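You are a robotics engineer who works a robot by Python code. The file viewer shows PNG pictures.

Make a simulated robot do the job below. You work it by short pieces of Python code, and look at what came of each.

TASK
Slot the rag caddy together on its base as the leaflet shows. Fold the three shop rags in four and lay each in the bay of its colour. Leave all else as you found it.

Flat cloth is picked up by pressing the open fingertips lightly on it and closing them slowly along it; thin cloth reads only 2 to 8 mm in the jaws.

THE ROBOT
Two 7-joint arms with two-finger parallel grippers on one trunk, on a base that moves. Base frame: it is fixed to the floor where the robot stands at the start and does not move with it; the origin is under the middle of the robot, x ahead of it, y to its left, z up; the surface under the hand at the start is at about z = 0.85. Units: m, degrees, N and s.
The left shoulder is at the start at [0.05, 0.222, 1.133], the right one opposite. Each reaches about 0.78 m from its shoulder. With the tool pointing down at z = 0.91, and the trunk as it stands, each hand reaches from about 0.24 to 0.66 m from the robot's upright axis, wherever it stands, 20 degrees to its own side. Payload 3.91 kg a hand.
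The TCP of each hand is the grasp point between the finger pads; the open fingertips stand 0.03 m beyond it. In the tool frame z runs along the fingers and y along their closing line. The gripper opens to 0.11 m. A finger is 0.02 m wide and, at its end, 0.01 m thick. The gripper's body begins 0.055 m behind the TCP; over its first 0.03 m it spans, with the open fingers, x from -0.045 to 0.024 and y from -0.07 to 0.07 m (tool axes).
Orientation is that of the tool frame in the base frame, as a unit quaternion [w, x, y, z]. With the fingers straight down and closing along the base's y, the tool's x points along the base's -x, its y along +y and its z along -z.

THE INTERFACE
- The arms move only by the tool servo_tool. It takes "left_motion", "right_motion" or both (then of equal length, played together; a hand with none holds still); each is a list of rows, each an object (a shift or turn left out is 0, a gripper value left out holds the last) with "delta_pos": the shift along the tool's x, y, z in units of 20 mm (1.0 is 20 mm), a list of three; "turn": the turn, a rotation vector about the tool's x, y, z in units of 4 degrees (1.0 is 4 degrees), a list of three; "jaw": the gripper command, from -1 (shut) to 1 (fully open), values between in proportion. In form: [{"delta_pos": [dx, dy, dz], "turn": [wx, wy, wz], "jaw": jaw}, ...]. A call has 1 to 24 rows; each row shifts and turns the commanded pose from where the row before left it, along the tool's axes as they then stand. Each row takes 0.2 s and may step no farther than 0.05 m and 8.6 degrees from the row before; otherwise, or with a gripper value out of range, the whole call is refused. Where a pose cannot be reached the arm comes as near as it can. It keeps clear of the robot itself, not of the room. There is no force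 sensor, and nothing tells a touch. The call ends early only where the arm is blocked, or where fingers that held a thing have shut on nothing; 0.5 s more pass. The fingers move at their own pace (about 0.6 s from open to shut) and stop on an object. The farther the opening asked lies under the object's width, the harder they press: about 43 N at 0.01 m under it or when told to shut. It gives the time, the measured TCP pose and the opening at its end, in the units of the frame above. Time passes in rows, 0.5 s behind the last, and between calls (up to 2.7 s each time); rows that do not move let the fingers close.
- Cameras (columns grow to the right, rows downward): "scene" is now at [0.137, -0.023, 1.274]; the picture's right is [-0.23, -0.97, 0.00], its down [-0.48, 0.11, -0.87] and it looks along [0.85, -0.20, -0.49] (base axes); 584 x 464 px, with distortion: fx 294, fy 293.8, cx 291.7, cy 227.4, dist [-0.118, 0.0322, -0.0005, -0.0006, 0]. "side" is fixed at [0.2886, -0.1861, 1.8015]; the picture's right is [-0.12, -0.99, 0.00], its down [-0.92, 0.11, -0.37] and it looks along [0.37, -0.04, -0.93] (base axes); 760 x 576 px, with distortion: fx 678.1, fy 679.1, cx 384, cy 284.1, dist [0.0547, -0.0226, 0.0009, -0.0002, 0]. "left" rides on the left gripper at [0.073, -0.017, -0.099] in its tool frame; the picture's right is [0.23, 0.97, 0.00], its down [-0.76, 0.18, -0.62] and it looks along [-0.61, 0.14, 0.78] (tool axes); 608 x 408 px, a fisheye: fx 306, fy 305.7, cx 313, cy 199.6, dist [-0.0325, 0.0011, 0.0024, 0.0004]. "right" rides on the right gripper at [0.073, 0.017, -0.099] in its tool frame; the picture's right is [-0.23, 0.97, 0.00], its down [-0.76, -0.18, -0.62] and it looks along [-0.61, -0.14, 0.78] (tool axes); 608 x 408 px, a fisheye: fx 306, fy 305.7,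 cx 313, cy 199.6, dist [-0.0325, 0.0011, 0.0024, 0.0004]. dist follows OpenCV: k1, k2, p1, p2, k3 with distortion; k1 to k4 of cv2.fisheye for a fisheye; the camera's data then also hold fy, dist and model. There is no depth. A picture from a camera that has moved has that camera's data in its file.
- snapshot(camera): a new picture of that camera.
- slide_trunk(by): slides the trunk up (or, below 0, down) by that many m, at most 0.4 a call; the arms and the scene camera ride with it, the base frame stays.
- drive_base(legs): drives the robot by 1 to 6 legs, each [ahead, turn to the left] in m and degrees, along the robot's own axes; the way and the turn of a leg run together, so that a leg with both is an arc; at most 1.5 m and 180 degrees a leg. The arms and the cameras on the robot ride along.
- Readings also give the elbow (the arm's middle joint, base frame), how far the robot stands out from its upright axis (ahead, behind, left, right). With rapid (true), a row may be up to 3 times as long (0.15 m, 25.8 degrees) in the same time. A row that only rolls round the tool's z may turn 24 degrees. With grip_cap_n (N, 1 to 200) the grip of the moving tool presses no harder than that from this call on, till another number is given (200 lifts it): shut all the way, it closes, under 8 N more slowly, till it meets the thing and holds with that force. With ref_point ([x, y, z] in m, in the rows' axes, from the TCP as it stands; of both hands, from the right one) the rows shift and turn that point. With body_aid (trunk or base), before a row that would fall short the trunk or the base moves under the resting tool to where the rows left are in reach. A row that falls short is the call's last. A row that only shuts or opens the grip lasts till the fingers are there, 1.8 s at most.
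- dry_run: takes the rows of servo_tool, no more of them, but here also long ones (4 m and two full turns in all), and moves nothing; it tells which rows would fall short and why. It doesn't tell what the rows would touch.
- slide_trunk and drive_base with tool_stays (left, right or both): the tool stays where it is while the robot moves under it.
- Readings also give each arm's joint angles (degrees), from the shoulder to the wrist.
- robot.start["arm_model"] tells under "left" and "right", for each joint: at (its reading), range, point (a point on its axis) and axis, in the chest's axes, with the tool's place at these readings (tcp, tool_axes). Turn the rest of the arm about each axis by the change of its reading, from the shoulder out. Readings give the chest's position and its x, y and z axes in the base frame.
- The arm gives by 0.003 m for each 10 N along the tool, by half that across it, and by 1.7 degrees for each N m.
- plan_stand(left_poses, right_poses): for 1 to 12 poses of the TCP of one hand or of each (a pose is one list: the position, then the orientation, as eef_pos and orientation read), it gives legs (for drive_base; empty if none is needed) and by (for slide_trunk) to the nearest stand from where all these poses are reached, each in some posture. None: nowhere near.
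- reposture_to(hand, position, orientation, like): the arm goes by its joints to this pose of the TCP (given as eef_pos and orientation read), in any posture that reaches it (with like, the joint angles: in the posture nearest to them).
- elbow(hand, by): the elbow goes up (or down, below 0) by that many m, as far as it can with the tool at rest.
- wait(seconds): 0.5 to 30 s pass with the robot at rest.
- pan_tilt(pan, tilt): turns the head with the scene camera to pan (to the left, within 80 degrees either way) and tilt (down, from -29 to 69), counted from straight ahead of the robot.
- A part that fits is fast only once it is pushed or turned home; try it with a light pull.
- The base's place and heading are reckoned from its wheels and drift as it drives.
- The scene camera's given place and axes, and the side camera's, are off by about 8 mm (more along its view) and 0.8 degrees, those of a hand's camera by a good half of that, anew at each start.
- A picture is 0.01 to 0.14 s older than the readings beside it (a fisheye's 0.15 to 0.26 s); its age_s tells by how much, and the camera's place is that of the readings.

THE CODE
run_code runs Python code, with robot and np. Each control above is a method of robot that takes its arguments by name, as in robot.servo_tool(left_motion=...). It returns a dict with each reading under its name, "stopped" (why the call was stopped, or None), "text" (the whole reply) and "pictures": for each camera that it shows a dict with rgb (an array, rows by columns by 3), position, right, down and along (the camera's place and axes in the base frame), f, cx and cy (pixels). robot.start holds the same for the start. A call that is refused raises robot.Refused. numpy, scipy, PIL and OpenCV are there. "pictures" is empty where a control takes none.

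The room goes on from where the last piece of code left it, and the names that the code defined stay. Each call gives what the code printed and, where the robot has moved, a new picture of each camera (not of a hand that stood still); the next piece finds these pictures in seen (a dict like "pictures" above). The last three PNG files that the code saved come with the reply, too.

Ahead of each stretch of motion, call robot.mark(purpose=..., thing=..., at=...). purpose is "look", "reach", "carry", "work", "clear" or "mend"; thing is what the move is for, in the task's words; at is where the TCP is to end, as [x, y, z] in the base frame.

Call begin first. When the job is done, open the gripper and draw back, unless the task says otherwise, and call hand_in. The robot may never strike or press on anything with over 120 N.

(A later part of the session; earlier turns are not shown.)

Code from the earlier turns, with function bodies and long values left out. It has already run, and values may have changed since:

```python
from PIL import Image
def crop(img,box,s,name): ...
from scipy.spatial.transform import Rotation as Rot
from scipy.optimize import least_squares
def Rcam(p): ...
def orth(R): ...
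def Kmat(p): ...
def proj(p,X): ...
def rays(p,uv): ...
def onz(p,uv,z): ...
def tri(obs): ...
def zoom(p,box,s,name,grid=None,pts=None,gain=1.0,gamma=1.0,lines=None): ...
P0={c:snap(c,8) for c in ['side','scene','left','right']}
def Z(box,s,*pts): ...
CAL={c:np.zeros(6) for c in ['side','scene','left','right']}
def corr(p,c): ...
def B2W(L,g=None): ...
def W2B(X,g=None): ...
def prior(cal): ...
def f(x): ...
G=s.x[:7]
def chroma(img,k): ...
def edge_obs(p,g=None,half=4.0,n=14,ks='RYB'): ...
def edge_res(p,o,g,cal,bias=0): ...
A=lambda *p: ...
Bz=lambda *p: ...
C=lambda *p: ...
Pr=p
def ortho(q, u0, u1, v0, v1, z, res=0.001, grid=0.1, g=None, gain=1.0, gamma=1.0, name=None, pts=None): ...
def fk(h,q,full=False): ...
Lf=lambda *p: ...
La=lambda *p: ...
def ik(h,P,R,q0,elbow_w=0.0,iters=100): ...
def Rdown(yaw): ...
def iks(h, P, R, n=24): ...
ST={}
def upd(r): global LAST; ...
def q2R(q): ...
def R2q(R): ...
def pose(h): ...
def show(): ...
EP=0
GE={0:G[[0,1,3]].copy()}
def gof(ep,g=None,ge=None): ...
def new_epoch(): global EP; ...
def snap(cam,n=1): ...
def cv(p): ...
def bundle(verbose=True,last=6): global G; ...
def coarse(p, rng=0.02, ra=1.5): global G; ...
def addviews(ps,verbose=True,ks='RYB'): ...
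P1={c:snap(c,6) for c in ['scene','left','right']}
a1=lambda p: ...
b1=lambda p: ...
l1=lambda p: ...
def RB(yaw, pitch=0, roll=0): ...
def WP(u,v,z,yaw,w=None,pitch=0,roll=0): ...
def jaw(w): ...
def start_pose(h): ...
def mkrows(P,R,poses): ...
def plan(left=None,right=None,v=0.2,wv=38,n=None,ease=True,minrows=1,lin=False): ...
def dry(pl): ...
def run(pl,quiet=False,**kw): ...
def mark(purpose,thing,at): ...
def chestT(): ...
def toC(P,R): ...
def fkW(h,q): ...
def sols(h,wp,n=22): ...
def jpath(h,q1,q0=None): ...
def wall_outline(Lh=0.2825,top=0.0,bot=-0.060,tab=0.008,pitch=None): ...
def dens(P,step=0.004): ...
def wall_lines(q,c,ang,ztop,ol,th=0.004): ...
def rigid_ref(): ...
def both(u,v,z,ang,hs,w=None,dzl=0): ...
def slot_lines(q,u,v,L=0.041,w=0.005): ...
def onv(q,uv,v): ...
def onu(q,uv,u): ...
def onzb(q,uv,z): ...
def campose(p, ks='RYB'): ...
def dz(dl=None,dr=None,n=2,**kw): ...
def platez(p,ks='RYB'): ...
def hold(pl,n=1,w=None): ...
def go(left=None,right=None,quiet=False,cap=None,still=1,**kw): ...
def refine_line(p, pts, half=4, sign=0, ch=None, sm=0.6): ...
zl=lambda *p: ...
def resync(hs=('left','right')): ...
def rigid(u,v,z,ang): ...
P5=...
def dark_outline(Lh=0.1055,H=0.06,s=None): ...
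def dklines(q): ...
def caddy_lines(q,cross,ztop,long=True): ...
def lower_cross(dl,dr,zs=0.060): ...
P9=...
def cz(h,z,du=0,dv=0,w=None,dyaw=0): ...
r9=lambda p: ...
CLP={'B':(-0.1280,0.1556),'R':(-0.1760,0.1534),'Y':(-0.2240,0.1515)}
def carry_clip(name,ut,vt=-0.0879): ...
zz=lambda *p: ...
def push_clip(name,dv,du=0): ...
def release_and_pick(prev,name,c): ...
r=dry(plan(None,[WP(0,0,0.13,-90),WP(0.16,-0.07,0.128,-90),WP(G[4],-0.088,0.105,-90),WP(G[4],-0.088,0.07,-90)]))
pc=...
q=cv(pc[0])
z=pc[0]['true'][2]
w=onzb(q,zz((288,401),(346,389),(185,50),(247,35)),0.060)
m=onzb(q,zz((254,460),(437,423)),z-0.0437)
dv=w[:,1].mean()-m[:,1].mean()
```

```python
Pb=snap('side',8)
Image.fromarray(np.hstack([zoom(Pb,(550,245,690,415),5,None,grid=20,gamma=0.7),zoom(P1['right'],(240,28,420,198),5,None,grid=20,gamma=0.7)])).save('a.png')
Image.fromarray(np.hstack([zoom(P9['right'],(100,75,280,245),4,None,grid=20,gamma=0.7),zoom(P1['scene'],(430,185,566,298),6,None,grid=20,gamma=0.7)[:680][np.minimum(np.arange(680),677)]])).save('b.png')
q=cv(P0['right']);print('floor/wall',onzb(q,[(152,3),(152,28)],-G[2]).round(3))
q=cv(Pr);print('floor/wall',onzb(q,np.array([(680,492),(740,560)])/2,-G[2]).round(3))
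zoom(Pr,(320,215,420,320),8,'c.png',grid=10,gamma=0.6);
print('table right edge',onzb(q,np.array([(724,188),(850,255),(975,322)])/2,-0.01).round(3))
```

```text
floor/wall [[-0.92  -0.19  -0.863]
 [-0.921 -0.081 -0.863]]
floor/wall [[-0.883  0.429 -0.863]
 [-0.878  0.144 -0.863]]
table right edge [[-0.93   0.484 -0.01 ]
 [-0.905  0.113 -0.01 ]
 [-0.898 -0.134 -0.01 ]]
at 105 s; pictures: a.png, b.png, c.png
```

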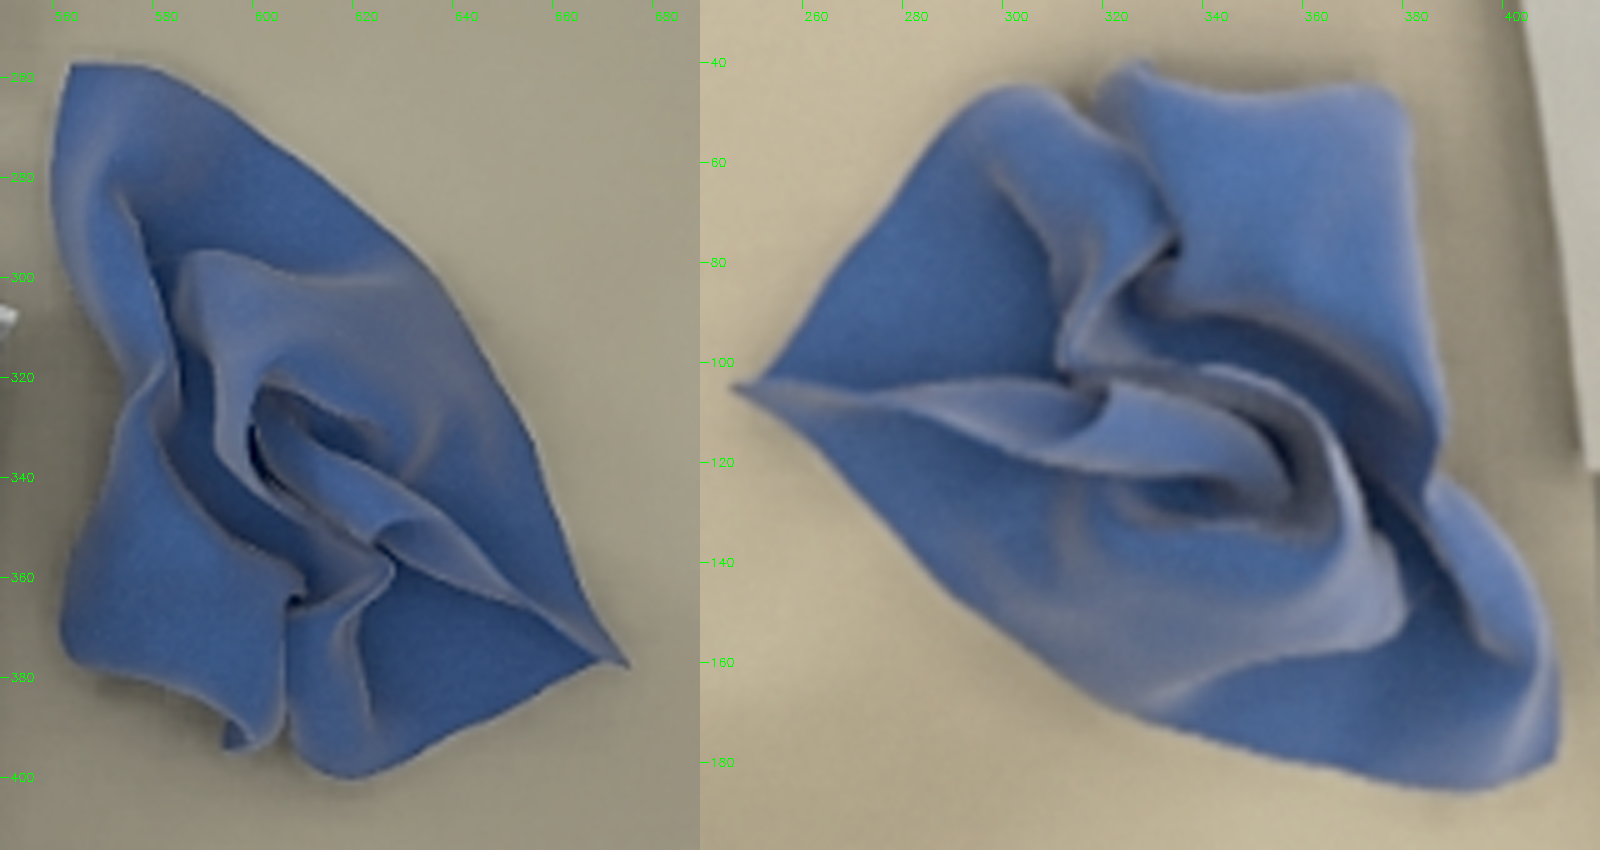

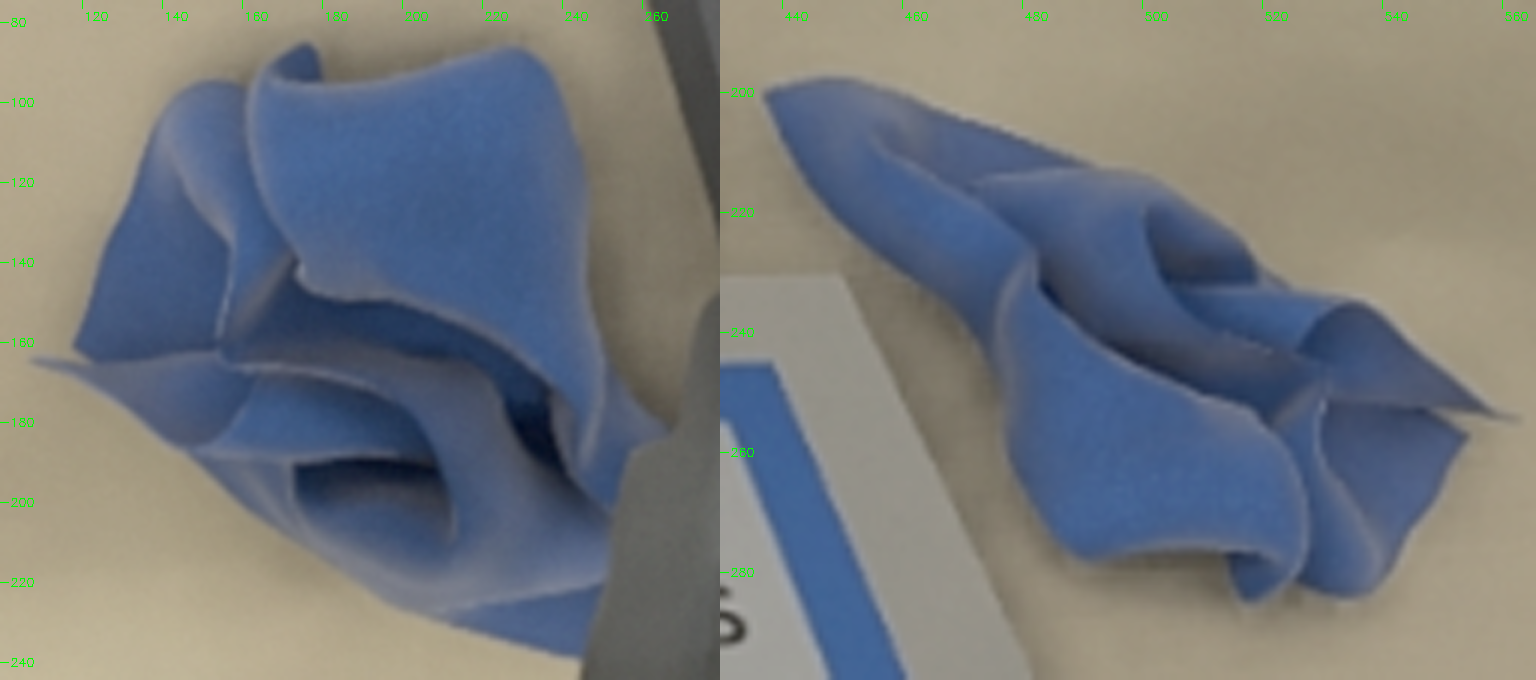

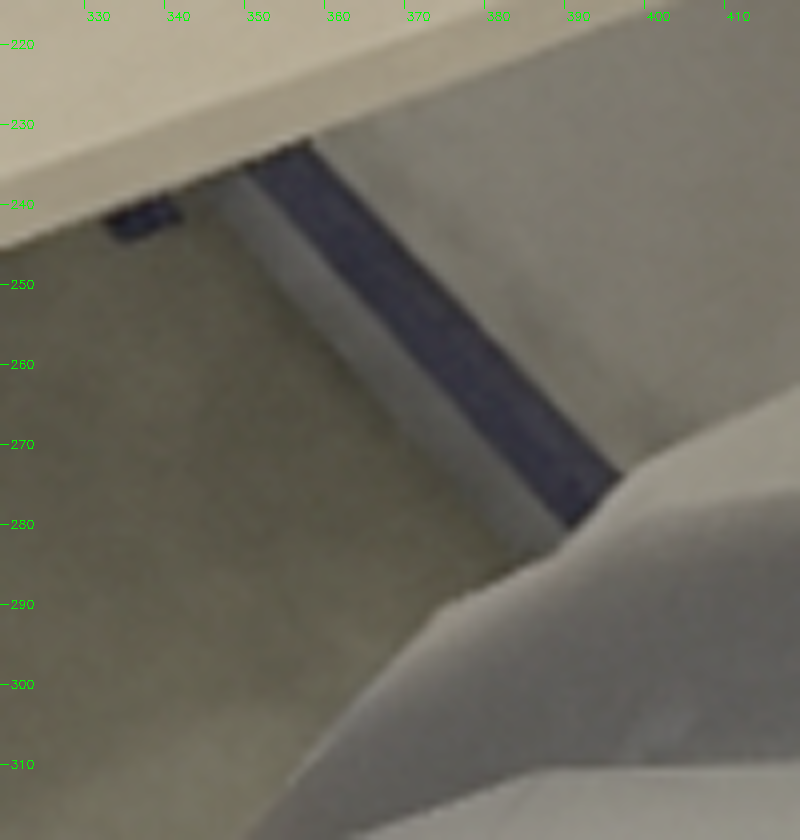

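```python
qs,q1r,q9r,q1c=cv(Pb),cv(P1['right']),cv(P9['right']),cv(P1['scene'])
s_=lambda p:Z((550,245),5,p)[0];r1=lambda p:Z((240,28),5,(p[0]-700,p[1]))[0];r9_=lambda p:Z((100,75),4,p)[0];c1=lambda p:Z((430,185),6,(p[0]-720,p[1]))[0]
BP={}
for n,obs in [('C1',[(qs,s_((632,668))),(q1r,r1((728,387))),(q9r,r9_((27,361))),(q1c,c1((1521,420)))]),
 ('C2',[(q9r,r9_((73,344))),(q1c,c1((1470,435)))]),
 ('C3',[(qs,s_((70,63))),(q1r,r1((1558,760))),(q1c,c1((764,93)))]),
 ('far bulge',[(qs,s_((150,66))),(q1r,r1((1480,793))),(q1c,c1((830,76)))]),
 ('curl',[(qs,s_((222,747))),(q1r,r1((1146,60))),(q9r,r9_((310,43))),(q1c,c1((1243,602)))]),
 ('near left',[(qs,s_((68,660))),(q1r,r1((1395,92))),(q9r,r9_((530,50))),(q1c,c1((1082,558)))]),
 ('arch top',[(qs,s_((405,520))),(q1r,r1((1105,410))),(q1c,c1((1355,303)))]),
 ('ridge',[(qs,s_((392,570))),(q1r,r1((1060,362))),(q9r,r9_((220,345))),(q1c,c1((1325,398)))]),
 ]:
    X,e=tri(obs);BP[n]=W2B(X)[0];print(n,BP[n].round(4),e)
print(np.linalg.norm(BP['C1']-BP['C3']))
def stand_test(u0,v0,psi,targets):
    c=B2W([u0,v0,0])[0];c[2]=ST['chest position'][2];Rc=Rot.from_euler('z',np.degrees(G[3])+psi,degrees=True).as_matrix()
    for h,wp in targets:
        o=[(sw,q) for sw,q in iks(h,Rc.T@(wp[0]-c),Rc.T@wp[1],22) if q[5]>0 and round(sw)==90]
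        if not o: print(h,W2B(wp[0])[0].round(2),'none');continue
        q=o[0][1];pts=fk(h,q,True)[2];print(h,W2B(wp[0])[0].round(2),q.round(),'elbow',W2B(c+Rc@pts[3])[0].round(2))
T=[('right',WP(-0.62,-0.08,0.02,-90)),('right',WP(-0.62,0.06,0.02,-90)),('right',WP(-0.62,0.2,0.02,-90)),('right',WP(-0.62,0.05,0.32,-90)),('right',WP(-0.72,-0.1,0.02,-90)),('right',WP(-0.72,0.23,0.02,-30,None,0)),
   ('left',WP(-0.35,-0.08,0.02,90)),('left',WP(-0.35,0.2,0.02,90)),('left',WP(-0.35,0.05,0.32,90)),('left',WP(-0.6,0.0,0.02,0)),('left',WP(0.176,0.05,0.03,0))]
for s in [(-0.33,-0.36,-12),(-0.36,-0.36,-5)]:
    print(s);stand_test(*s,T)
```

```text
C1 [-0.4693  0.0429  0.0084] [array([-0.2, -0.2]), array([-0.2,  0.1]), array([ 0.3, -0. ]), array([0.4, 0.1])]
C2 [-0.4652  0.0479 -0.0051] [array([-0.1, -0. ]), array([-0.1, -0. ])]
C3 [-0.3007  0.1999 -0.0093] [array([0.1, 0.3]), array([-0.1, -0.1]), array([-0.2, -0.2])]
far bulge [-0.3235  0.2021 -0.0046] [array([0.2, 0.1]), array([0.1, 0.1]), array([-0.1,  0. ])]
curl [-0.3671  0.0008 -0.0098] [array([0.2, 0.1]), array([ 0.1, -0.2]), array([0.2, 0.1]), array([-0.1, -0.1])]
near left [-0.3198  0.0148 -0.0023] [array([-0.3, -0.6]), array([-1.1, -1.7]), array([-1.4, -0.6]), array([-1.1, -1.2])]
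arch top [-0.3914  0.0539  0.0518] [array([-0.7,  1.3]), array([-0.5,  1.3]), array([-0.3, -0.6])]
ridge [-0.4001  0.0503  0.0198] [array([0.2, 1.4]), array([-1.8, -2.1]), array([ 1.3, -0.1]), array([-1. , -2.4])]
0.23107223645077068
(-0.33, -0.36, -12)
right [-0.62 -0.08  0.02] [  78.   63.  -90.  129. -101.   85.  -36.] elbow [-0.84 -0.26  0.24]
right [-0.62  0.06  0.02] [ 82.  43. -91.  95. -96.  85. -50.] elbow [-0.79 -0.17  0.24]
right [-0.62  0.2   0.02] [ 84.  14. -91.  40. -92.  84. -76.] elbow [-0.67 -0.08  0.24]
right [-0.62  0.05  0.32] [119.  36. -88.  79. -69. 113. -54.] elbow [-0.76 -0.17  0.39]
right [-0.72 -0.1   0.02] [  58.   80.  -68.  124. -100.   85.  -58.] elbow [-0.85 -0.35  0.24]
right [-0.72  0.23  0.02] none
left [-0.35 -0.08  0.02] [  84.   23.  -98.  127. -101.   85.   26.] elbow [-0.08  0.03  0.24]
left [-0.35  0.2   0.02] [ 84.  17. -92.  63. -94.  84. -32.] elbow [-0.12  0.03  0.24]
left [-0.35  0.05  0.32] [115.  21. -77.  86. -67. 112.  -6.] elbow [-0.09  0.    0.39]
left [-0.6   0.    0.02] none
left [0.18 0.05 0.03] none
(-0.36, -0.36, -5)
right [-0.62 -0.08  0.02] [  75.   68.  -88.  136. -103.   85.  -28.] elbow [-0.86 -0.23  0.24]
right [-0.62  0.06  0.02] [ 81.  50. -90. 103. -97.  85. -42.] elbow [-0.82 -0.15  0.24]
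right [-0.62  0.2   0.02] [ 84.  27. -90.  57. -93.  84. -65.] elbow [-0.73 -0.07  0.24]
right [-0.62  0.05  0.32] [122.  43. -90.  88. -66. 112. -46.] elbow [-0.79 -0.15  0.39]
right [-0.72 -0.1   0.02] [  -2.   85.   -9.  133. -102.   85.  -52.] elbow [-0.88 -0.34  0.24]
right [-0.72  0.23  0.02] [  84.   22.  -89.   28.  -91.   84. -149.] elbow [-0.7  -0.06  0.24]
left [-0.35 -0.08  0.02] [  84.   22.  -98.  126. -100.   85.   20.] elbow [-0.07 -0.    0.24]
left [-0.35  0.2   0.02] [ 84.  10. -92.  56. -93.  84. -38.] elbow [-0.14  0.01  0.24]
left [-0.35  0.05  0.32] [114.  17. -76.  83. -68. 112. -12.] elbow [-0.1  -0.02  0.39]
left [-0.6   0.    0.02] none
left [0.18 0.05 0.03] none
at 105 s; pictures: none, as the robot has not moved
```

```python
L=W2B(start_pose('right')[0])[0];mark('clear','red clip',[-0.21,0.02,0.25])
pl=hold(plan(None,[cz('right',0.0745)],v=0.04),1,0.03);run(pl);resync(['right'])
pl=plan(None,[cz('right',0.105),WP(L[0]-0.02,L[1]+0.008,0.135,-87),WP(-0.21,0.02,0.25,-5,0.05)],v=[0.12,0.15,0.22],wv=40)
r=dry(pl)
if 'short' not in r['text']: run(hold(pl,1))
Pc={c:snap(c,6) for c in ['scene','side','right']}
Pc['scene']['d']=P5['scene']['d']
zoom(Pc['scene'],(65,180,515,345),3,'a.png',gamma=0.8);
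```

```text
right B [ 0.1762 -0.0876  0.0742] err mm [-0.2  0.3 -0.3] rot(tool) [-0.09 -0.07  0.  ] w 0.03 q [94, -20, -94, 83, -85, 85, 10] t 105.2
15 rows; every row is in reach
right B [-0.2093  0.0204  0.2509] err mm [0.7 0.4 0.9] rot(tool) [-0.02 -0.11 -0.29] w 0.0501 q [113, 48, -86, 104, -69, 106, -118] t 108.9
at 109 s; pictures: scene, right, side, a.png
```

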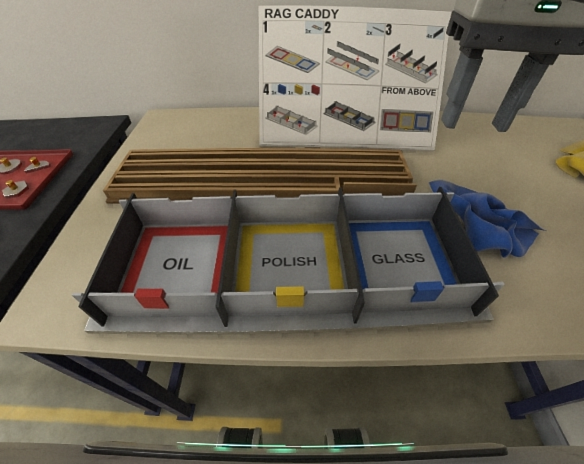

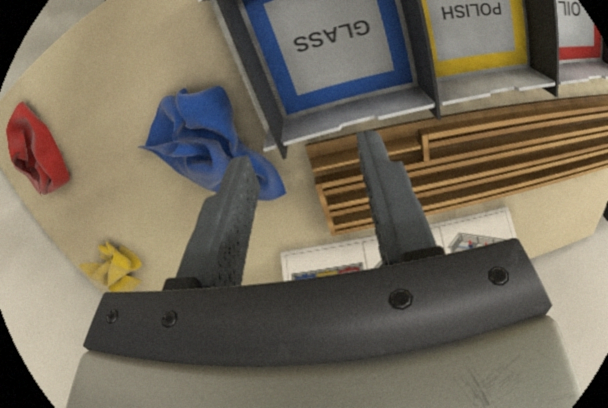

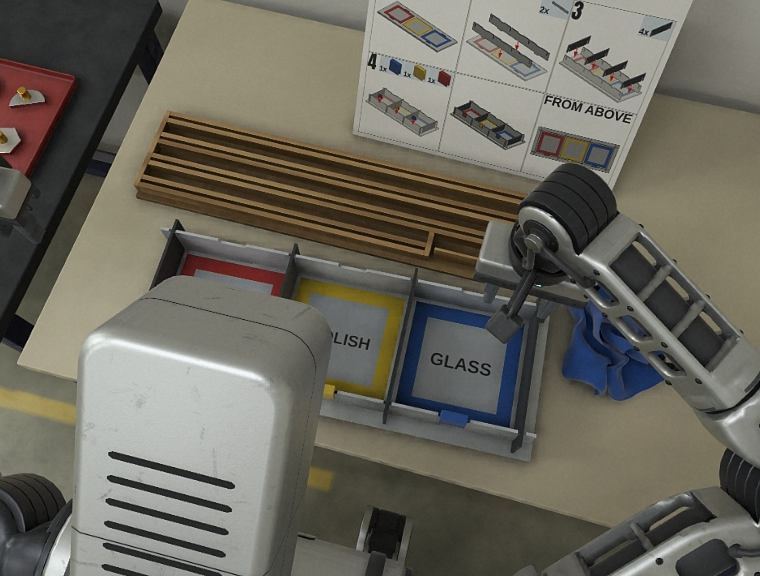

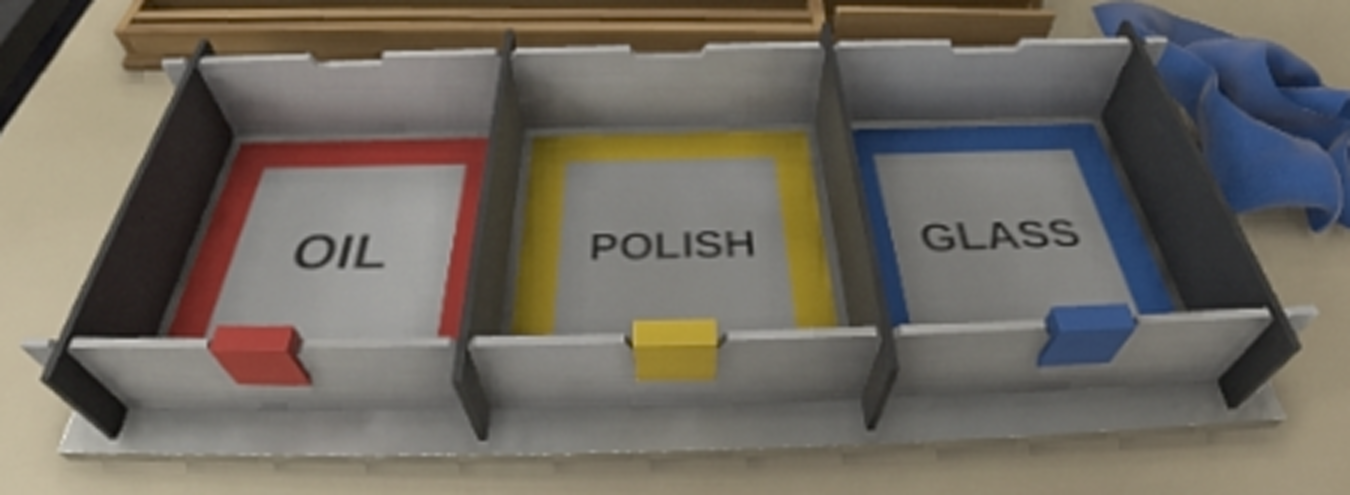

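```python
def simlegs(legs):
    p=W2B(ST['chest position'])[0][:2].copy();hd=ST['robot x, y, heading'][2]-np.degrees(G[3]);out=[]
    for a,t in legs:
        for i in range(50):
            m=np.radians(hd+t/100);p+=a/50*np.array([np.sin(m),np.cos(m)]);hd+=t/50
        out.append((p.copy(),hd))
    return out
def f(x):
    o=simlegs([[-0.08,x[0]],[x[1],0],[0.05,x[2]]])[-1];return np.r_[o[0]-[-0.30,-0.37],(o[1]+18)/100]
s=least_squares(f,[-80,0.33,62]);legs=[[-0.08,round(s.x[0],1)],[round(s.x[1],3),0],[0.05,round(s.x[2],1)]]
print(legs,simlegs(legs))
mark('reach','blue shop rag',[-0.47,0.05,0.1])
r=upd(robot.drive_base(legs=[[float(a),float(b)] for a,b in legs]));print(r['stopped'],ST['stands out'])
new_epoch();resync();show();print(W2B(ST['chest position']))
```

```text
[[-0.08, np.float64(-82.9)], [np.float64(0.32), 0], [0.05, np.float64(66.9)]] [(array([ 0.05586295, -0.42759292]), np.float64(-84.99336120972136)), (array([-0.26291612, -0.39966614]), np.float64(-84.99336120972136)), (array([-0.29988432, -0.37030596]), np.float64(-18.093361209721415))]
None [0.45, 0.29, 0.57, 0.49]
t 117.6 stopped None base [0.1225, -0.326, -39.7] chest [0.1201, -0.324, 1.1323]
  left B [-0.0591  0.098   0.2   ] z 1.0625 ypr [-18.61  -0.11  -0.12] w 0.0285 q [102.1, 80.4, -79.9, 108.0, -80.9, 110.0, -148.7] elb [ 0.13 -0.09  0.29]
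  right B [-0.6339 -0.0724  0.2513] z 1.1138 ypr [-23.25  -0.    -0.11] w 0.0501 q [113.1, 47.8, -86.2, 104.1, -69.4, 106.1, -117.3] elb [-0.79 -0.3   0.36]
[[-0.30530164 -0.37894246  0.26975444]]
at 118 s; pictures: scene, right, left, side
```

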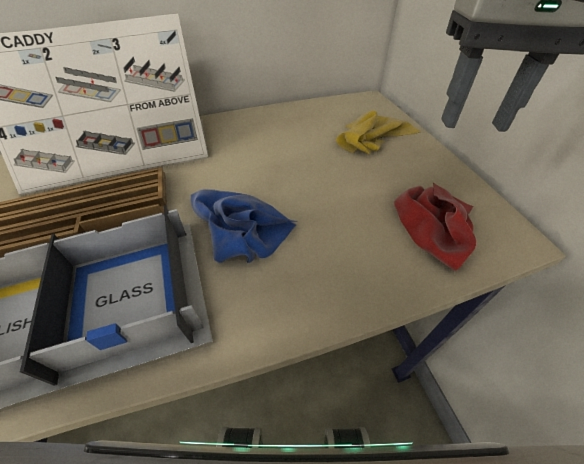

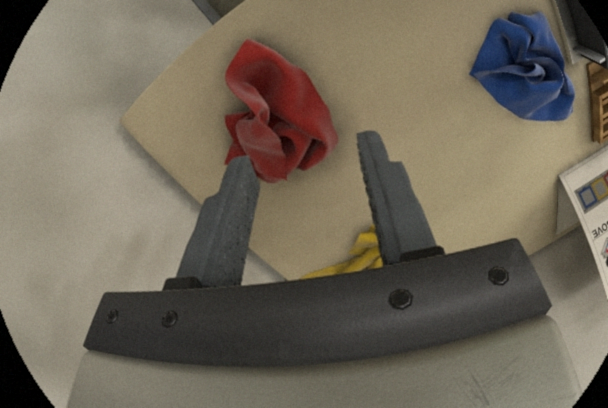

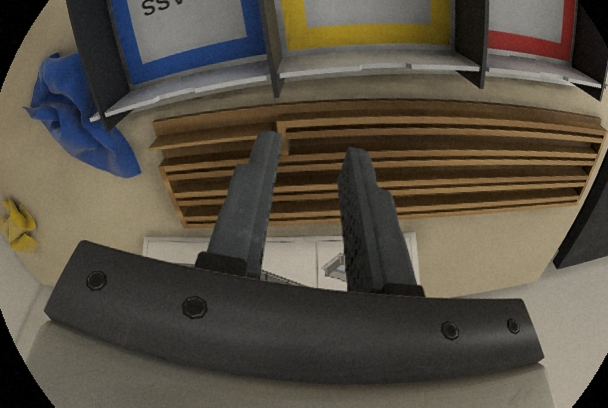

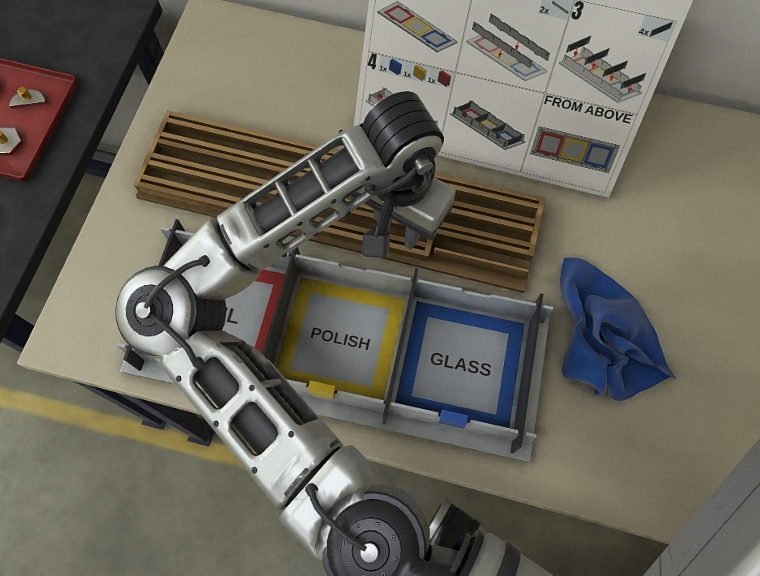

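```python
_edge_obs=edge_obs
def visible(q,L):
    c=W2B(q['position'])[0];ok=np.ones(len(L),bool);d=c-L
    for v in(-G[4]/2,G[4]/2):
        t=(v-L[:,1])/d[:,1];X=L+d*t[:,None];ok&=~((t>0)&(t<1)&(X[:,2]<0.075)&(np.abs(X[:,0])<0.29))
    for u in np.array([-1.5,-.5,.5,1.5])*G[4]:
        t=(u-L[:,0])/d[:,0];X=L+d*t[:,None];ok&=~((t>0)&(t<1)&(X[:,2]<0.075)&(np.abs(X[:,1])<0.115))
    return ok
def edge_obs(p,g=None,half=4.0,n=20,ks='RYB'):
    p2=dict(p);p2['rgb']=np.clip(p['rgb'].astype(np.float32)*1.5,0,255)
    o=_edge_obs(p2,g,half,n,ks)
    if len(o)==0: return o
    h=np.where(o[:,1]==5,G[5],G[6]);L=np.stack([o[:,0]*G[4]+o[:,2]*h,o[:,3]*h,0*h],1)
    return o[visible(cv(p),L)&(o[:,1]==6)]
PA={c:snap(c,8) for c in ['scene','left','right','side']}
coarse(PA['scene'],0.016,1.5)
def local_fit(ps,ks='RYB'):
    global G
    for it in range(3):
        os_=[edge_obs(p,ks=ks) for p in ps]
        def f(x):
            g=G.copy();g[[0,1,3]]+=x[:3]
            return np.concatenate([edge_res(p,o,g,CAL[p['cam']]+x[3+6*i:9+6*i])/0.3 for i,(p,o) in enumerate(zip(ps,os_)) if len(o)]+[x[3:]/np.tile([.0015]*3+[.0007]*3,len(ps))])
        s=least_squares(f,np.zeros(3+6*len(ps)),x_scale=0.001,loss='soft_l1')
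        G[[0,1,3]]+=s.x[:3];GE[EP]=G[[0,1,3]].copy();print([len(o) for o in os_],s.x[:3].round(4),np.std(s.fun).round(2),np.sqrt(np.diag(np.linalg.inv(s.jac.T@s.jac)))[:3].round(4))
    for i,p in enumerate(ps): p['d']=s.x[3+6*i:9+6*i]
local_fit([PA['scene'],PA['left']])
show()
q=cv(PA['scene']);Ls=caddy_lines(q,np.array([-1.5,-.5])*G[4],0.060)
zoom(PA['scene'],(0,170,320,400),4,'a.png',lines=[L[(L[:,0]>-20)&(L[:,0]<600)&(L[:,1]<470)&(L[:,1]>0)] for L in Ls],pts=proj(q,B2W([BP['C1'],BP['C2'],BP['C3']])))
Image.fromarray(np.hstack([zoom(PA['scene'],(180,178,305,275),6,None,grid=20,gamma=0.7),zoom(PA['right'],(462,5,587,130),6,None,grid=20,gamma=0.7)[:582+168][np.linspace(0,749,582).astype(int)]])).save('b.png')
zoom(PA['left'],(15,45,150,185),6,'c.png',grid=20,gamma=0.6);
```

```text
coarse [-0.002  -0.002   0.0087]
[64, 90] [ 0.0012  0.0006 -0.0036] 0.26 [0.0007 0.0007 0.0014]
[64, 92] [ 0.0001 -0.     -0.0002] 0.21 [0.0007 0.0007 0.0014]
[64, 92] [ 0.  0. -0.] 0.21 [0.0007 0.0007 0.0014]
t 117.6 stopped None base [0.1225, -0.326, -39.7] chest [0.1201, -0.324, 1.1323]
  left B [-0.058   0.0979  0.2   ] z 1.0625 ypr [-18.9   -0.11  -0.11] w 0.0285 q [102.1, 80.4, -79.9, 108.0, -80.9, 110.0, -148.7] elb [ 0.14 -0.09  0.29]
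  right B [-0.632  -0.0753  0.2513] z 1.1138 ypr [-23.54  -0.    -0.11] w 0.0501 q [113.1, 47.8, -86.2, 104.1, -69.4, 106.1, -117.3] elb [-0.79 -0.3   0.36]
at 118 s; pictures: a.png, b.png, c.png
```

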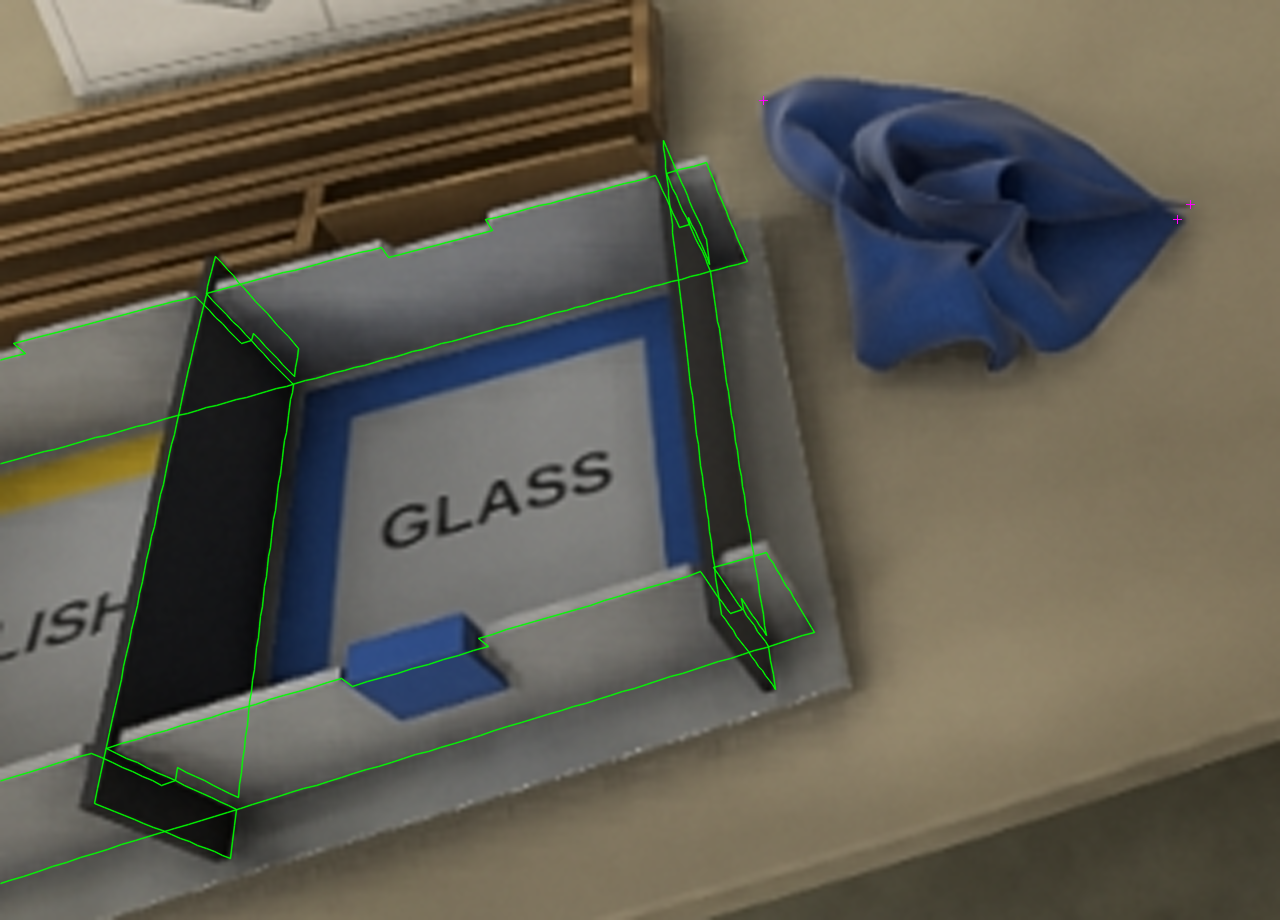

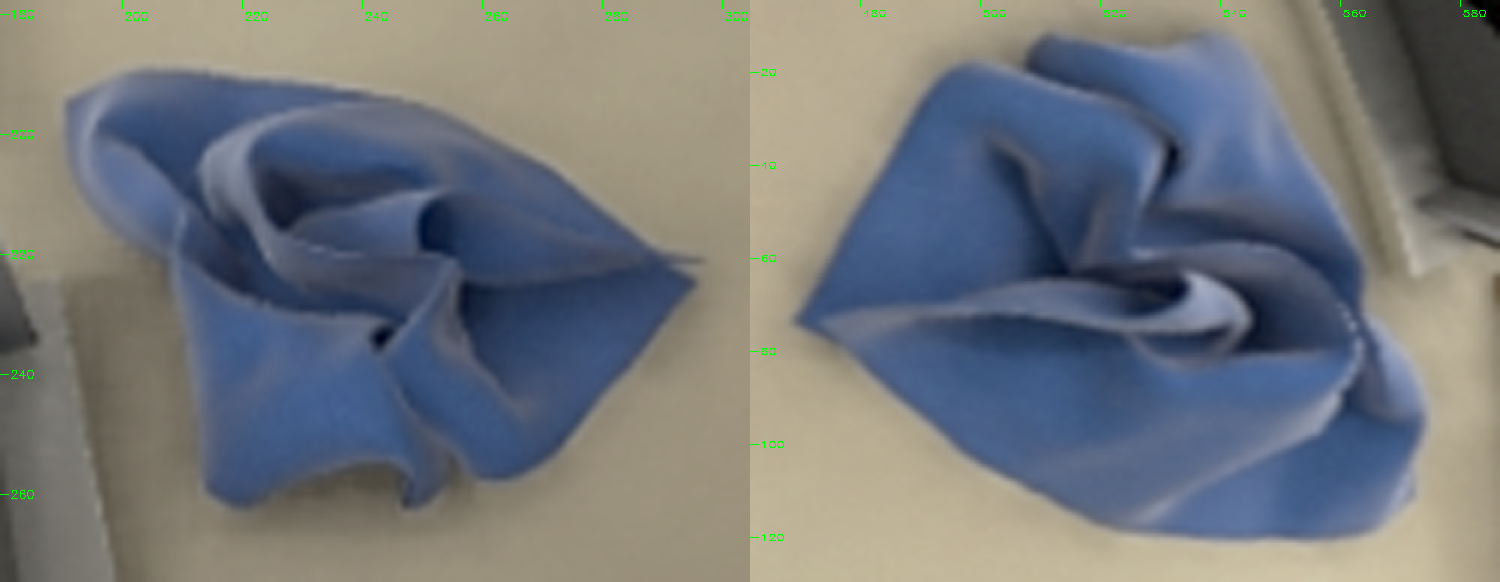

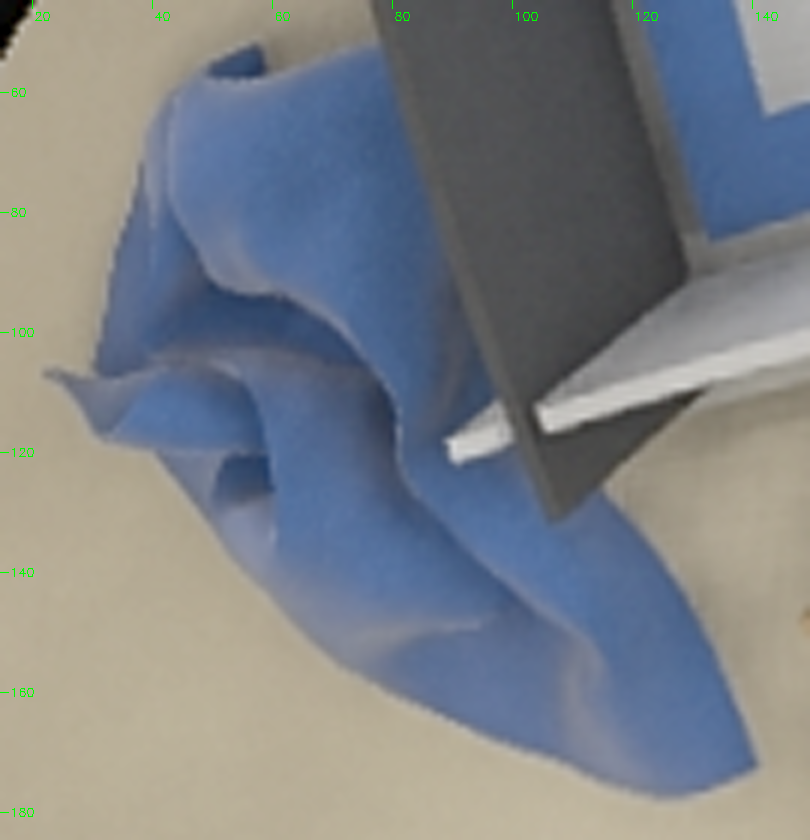

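```python
def curve3d(qa,A_,qb,B_,n=60):
    B_=np.array(B_,float);t=np.r_[0,np.cumsum(np.linalg.norm(np.diff(B_,axis=0),axis=1))];tt=np.linspace(0,t[-1],400)
    Bd=np.stack([np.interp(tt,t,B_[:,k]) for k in(0,1)],1);rb=rays(qb,Bd);out=[]
    for a in A_:
        ra=rays(qa,a)[0];nrm=np.cross(ra,rb);d=(nrm@(qb['position']-qa['position']))/np.linalg.norm(nrm,axis=1)
        j=np.argmin(np.abs(d));X,e=tri([(qa,np.array(a)),(qb,Bd[j])]);out.append(np.r_[W2B(X)[0],d[j]])
    return np.array(out)
qs=cv(Pb);qn=cv(PA['scene']);q1r=cv(P1['right']);qn_r=cv(PA['right'])
S_=lambda *p:Z((550,245),5,*p);N_=lambda *p:Z((180,178),6,*p);R1=lambda *p:Z((240,28),5,*[(a-700,b) for a,b in p])
far_side=S_((632,668),(612,645),(590,610),(560,520),(535,445),(480,350),(420,262),(300,165),(220,105),(150,66),(70,63))
far_scene=N_((705,260),(660,252),(620,225),(560,175),(480,135),(410,100),(300,80),(150,68),(110,76),(64,103))
print('far edge');print(curve3d(qs,far_side,qn,far_scene).round(4))
near_side=S_((632,668),(590,640),(560,620),(500,575),(450,535),(405,520))
near_scene=N_((705,260),(650,255),(560,230),(500,205),(450,190),(420,210))
print('near edge');print(curve3d(qs,near_side,qn,near_scene).round(4))
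print('C2 outer edge');print(curve3d(qs,S_((600,660),(540,692),(470,725),(410,762),(360,778)),qn,N_((697,283),(650,340),(600,400),(555,455),(510,480),(480,478))).round(4))
print('left edge');print(curve3d(qs,S_((70,63),(55,140),(52,210),(80,290),(130,375)),cv(PA['left']),Z((15,45),6,(760,767),(735,700),(690,600),(640,530),(605,490))).round(4))
Image.fromarray(np.hstack([ortho(qs,-0.52,-0.26,-0.04,0.24,G[2]-0.005,0.0004,0.02,gamma=0.7),ortho(q1r,-0.52,-0.26,-0.04,0.24,G[2]-0.005,0.0004,0.02,gamma=0.7)])).save('a.png')
```

```text
far edge
[[-4.694e-01  4.280e-02  7.700e-03 -8.000e-04]
 [-4.659e-01  4.980e-02  3.200e-03  1.000e-04]
 [-4.626e-01  6.160e-02 -5.500e-03  2.000e-04]
 [-4.562e-01  9.010e-02 -1.590e-02 -0.000e+00]
 [-4.470e-01  1.106e-01 -1.380e-02  0.000e+00]
 [-4.293e-01  1.363e-01 -1.350e-02  1.000e-04]
 [-4.081e-01  1.575e-01 -7.100e-03  1.000e-04]
 [-3.699e-01  1.792e-01 -3.700e-03  1.000e-04]
 [-3.449e-01  1.940e-01 -4.800e-03 -2.000e-04]
 [-3.232e-01  2.025e-01 -5.200e-03 -1.000e-04]
 [-3.007e-01  2.006e-01 -9.800e-03  2.000e-04]]
near edge
[[-4.694e-01  4.280e-02  7.700e-03 -8.000e-04]
 [-4.581e-01  4.830e-02  7.800e-03 -0.000e+00]
 [-4.480e-01  5.060e-02  1.260e-02 -1.000e-04]
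 [-4.270e-01  5.570e-02  2.480e-02  0.000e+00]
 [-4.081e-01  5.890e-02  3.930e-02  0.000e+00]
 [-3.954e-01  5.990e-02  4.110e-02  1.000e-04]]
C2 outer edge
[[-4.680e-01  4.940e-02 -1.070e-02  0.000e+00]
 [-4.517e-01  3.600e-02 -9.400e-03 -1.000e-04]
 [-4.336e-01  2.240e-02 -1.000e-02 -0.000e+00]
 [-4.169e-01  7.000e-03 -5.900e-03  1.000e-04]
 [-4.036e-01 -7.000e-04 -5.500e-03 -1.000e-04]]
left edge
[[-0.3004  0.1997 -0.0089  0.0008]
 [-0.2991  0.1741 -0.009  -0.    ]
 [-0.301   0.1515 -0.0093 -0.    ]
 [-0.3129  0.1295 -0.0131  0.    ]
 [-0.3391  0.1287 -0.0461 -0.018 ]]
at 118 s; pictures: a.png
```

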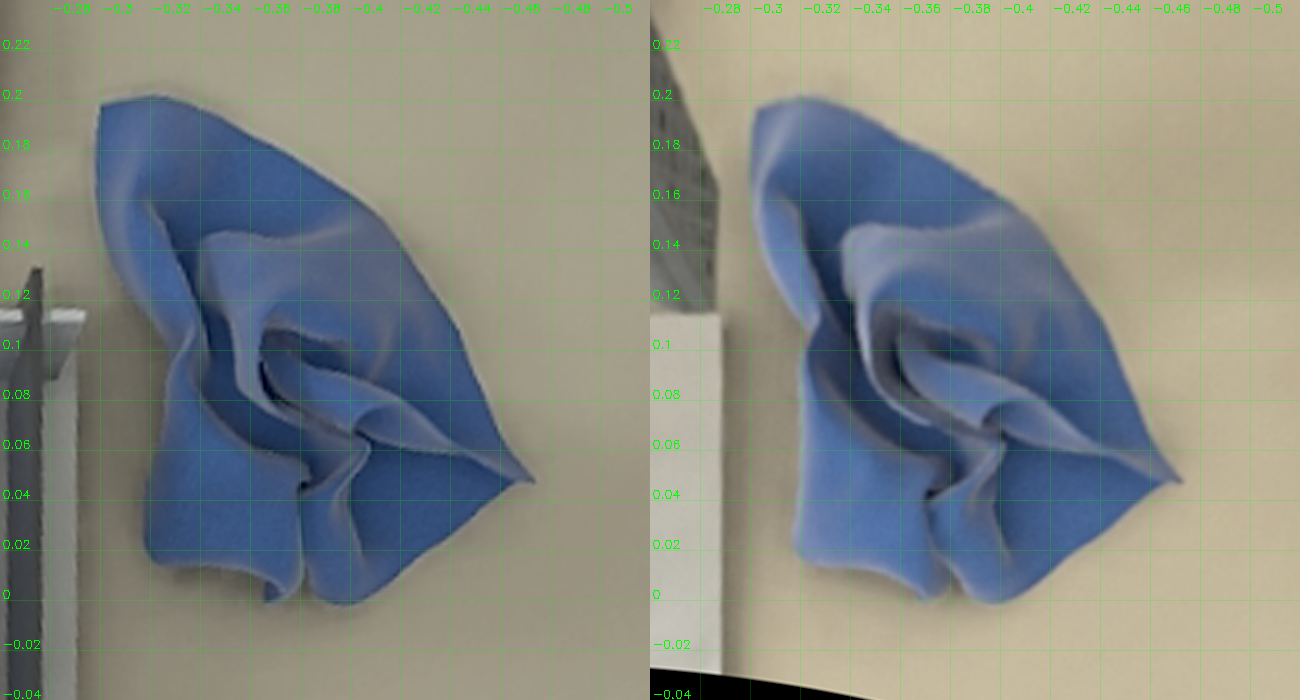

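```python
ZTB=-0.012
def TIP(u,v,z,yaw,w=None,pitch=0,roll=0):
    R=RB(yaw,pitch,roll);return (B2W([u,v,z])[0]-0.03*R[:,2],R,w)
def tip(h,cmd=False):
    P,R=start_pose(h) if cmd else pose(h);return W2B(P+0.03*R[:,2])[0]
def elbows(pl):
    for h,ps in pl.items():
        if h!='right': continue
        e=[]
        for p in ps:
            o=[q for sw,q in sols(h,p) if round(sw)==90]
            if o: e.append(W2B(fkW(h,o[0])[2][3])[0][0])
        print('right elbow min u',np.round(min(e),3) if e else None,len(e),'/',len(ps))
# which way does pitch lean?
print(W2B(TIP(0,0,0,-90,None,20)[0]))
tl=(-0.317,0.177);tr=(-0.451,0.052)
mark('reach','corners of the blue shop rag',[*tl,0.02])
pl=plan([TIP(-0.27,0.165,0.125,60,0.035),TIP(*tl,0.05,78)],[TIP(-0.52,0.02,0.11,-85,0.03,15),TIP(tr[0]-0.017,tr[1]-0.005,0.05,-106,None,20)],v=[0.2,0.12],wv=40)
pl=hold(pl,1);elbows(pl);r=dry(pl)
```

```text
[[-1.02606043e-02 -3.97959420e-17  2.81907786e-02]]
right elbow min u -0.788 16 / 16
16 rows; every row is in reach
at 118 s; pictures: scene, side
```

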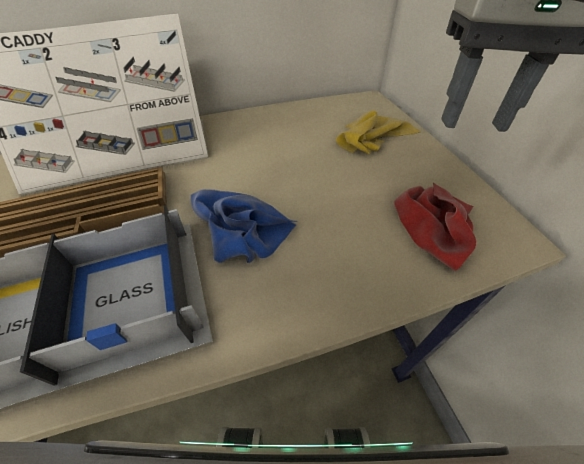

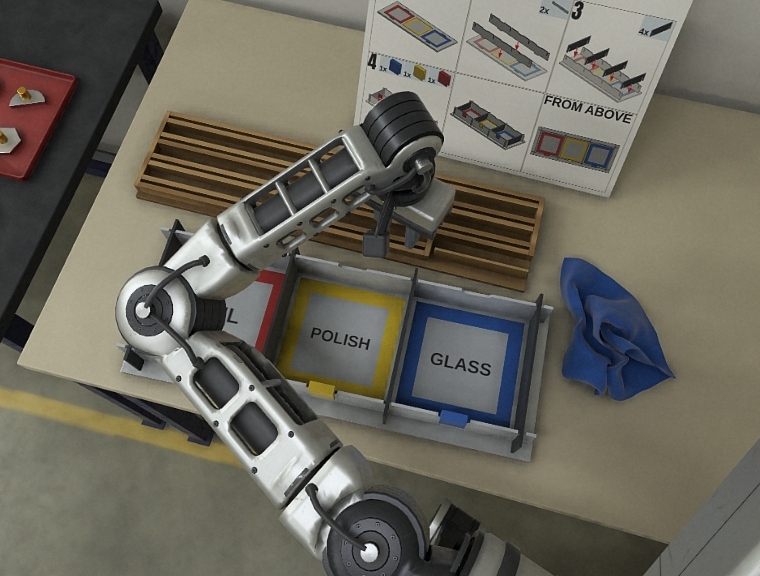

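```python
run(pl);show()
PB={c:snap(c,6) for c in ['left','right']}
def fing(q,u,v,z,yaw,w,pitch=0):
    P,R,_=TIP(u,v,z,yaw,None,pitch);Ls=[]
    for s in(-1,1):
        c=np.array([(-.01,s*w/2,.03),(.01,s*w/2,.03),(.01,s*(w/2+.01),.03),(-.01,s*(w/2+.01),.03),(-.01,s*w/2,.03)]);Ls.append(proj(q,P+c@R.T))
    return Ls
zoom(PB['left'],(170,0,470,270),4,'a.png',grid=20,gamma=0.7,lines=fing(cv(PB['left']),*tl,-0.008,78,0.035))
zoom(PB['right'],(150,0,450,270),4,'b.png',grid=20,gamma=0.7,lines=fing(cv(PB['right']),*tr,-0.002,-106,0.03,20));
```

```text
left B [-0.3168  0.1769  0.0792] err mm [ 0.2 -0.1 -0.8] rot(tool) [-0.14 -0.21 -0.1 ] w 0.0345 q [90, 34, -90, 78, -90, 90, -36] t 121.3
right B [-0.4771  0.0444  0.0777] err mm [ 0.8  0.2 -0.5] rot(tool) [ 0.01 -0.1   0.18] w 0.03 q [95, 25, -99, 91, -76, 66, -32] t 121.3
t 121.3 stopped None base [0.1226, -0.326, -39.7] chest [0.1203, -0.3239, 1.1325]
  left B [-0.3168  0.1769  0.0792] z 0.9417 ypr [ 7.81e+01 -2.50e-01  7.00e-02] w 0.0345 q [89.7, 33.6, -89.6, 78.5, -90.3, 90.4, -36.4] elb [-0.06  0.04  0.27]
  right B [-0.4771  0.0444  0.0777] z 0.9402 ypr [-105.08   18.79    6.66] w 0.03 q [94.6, 25.2, -98.7, 91.2, -75.6, 66.0, -31.8] elb [-0.73 -0.19  0.29]
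at 121 s; pictures: scene, right, left, side, a.png, b.png
```

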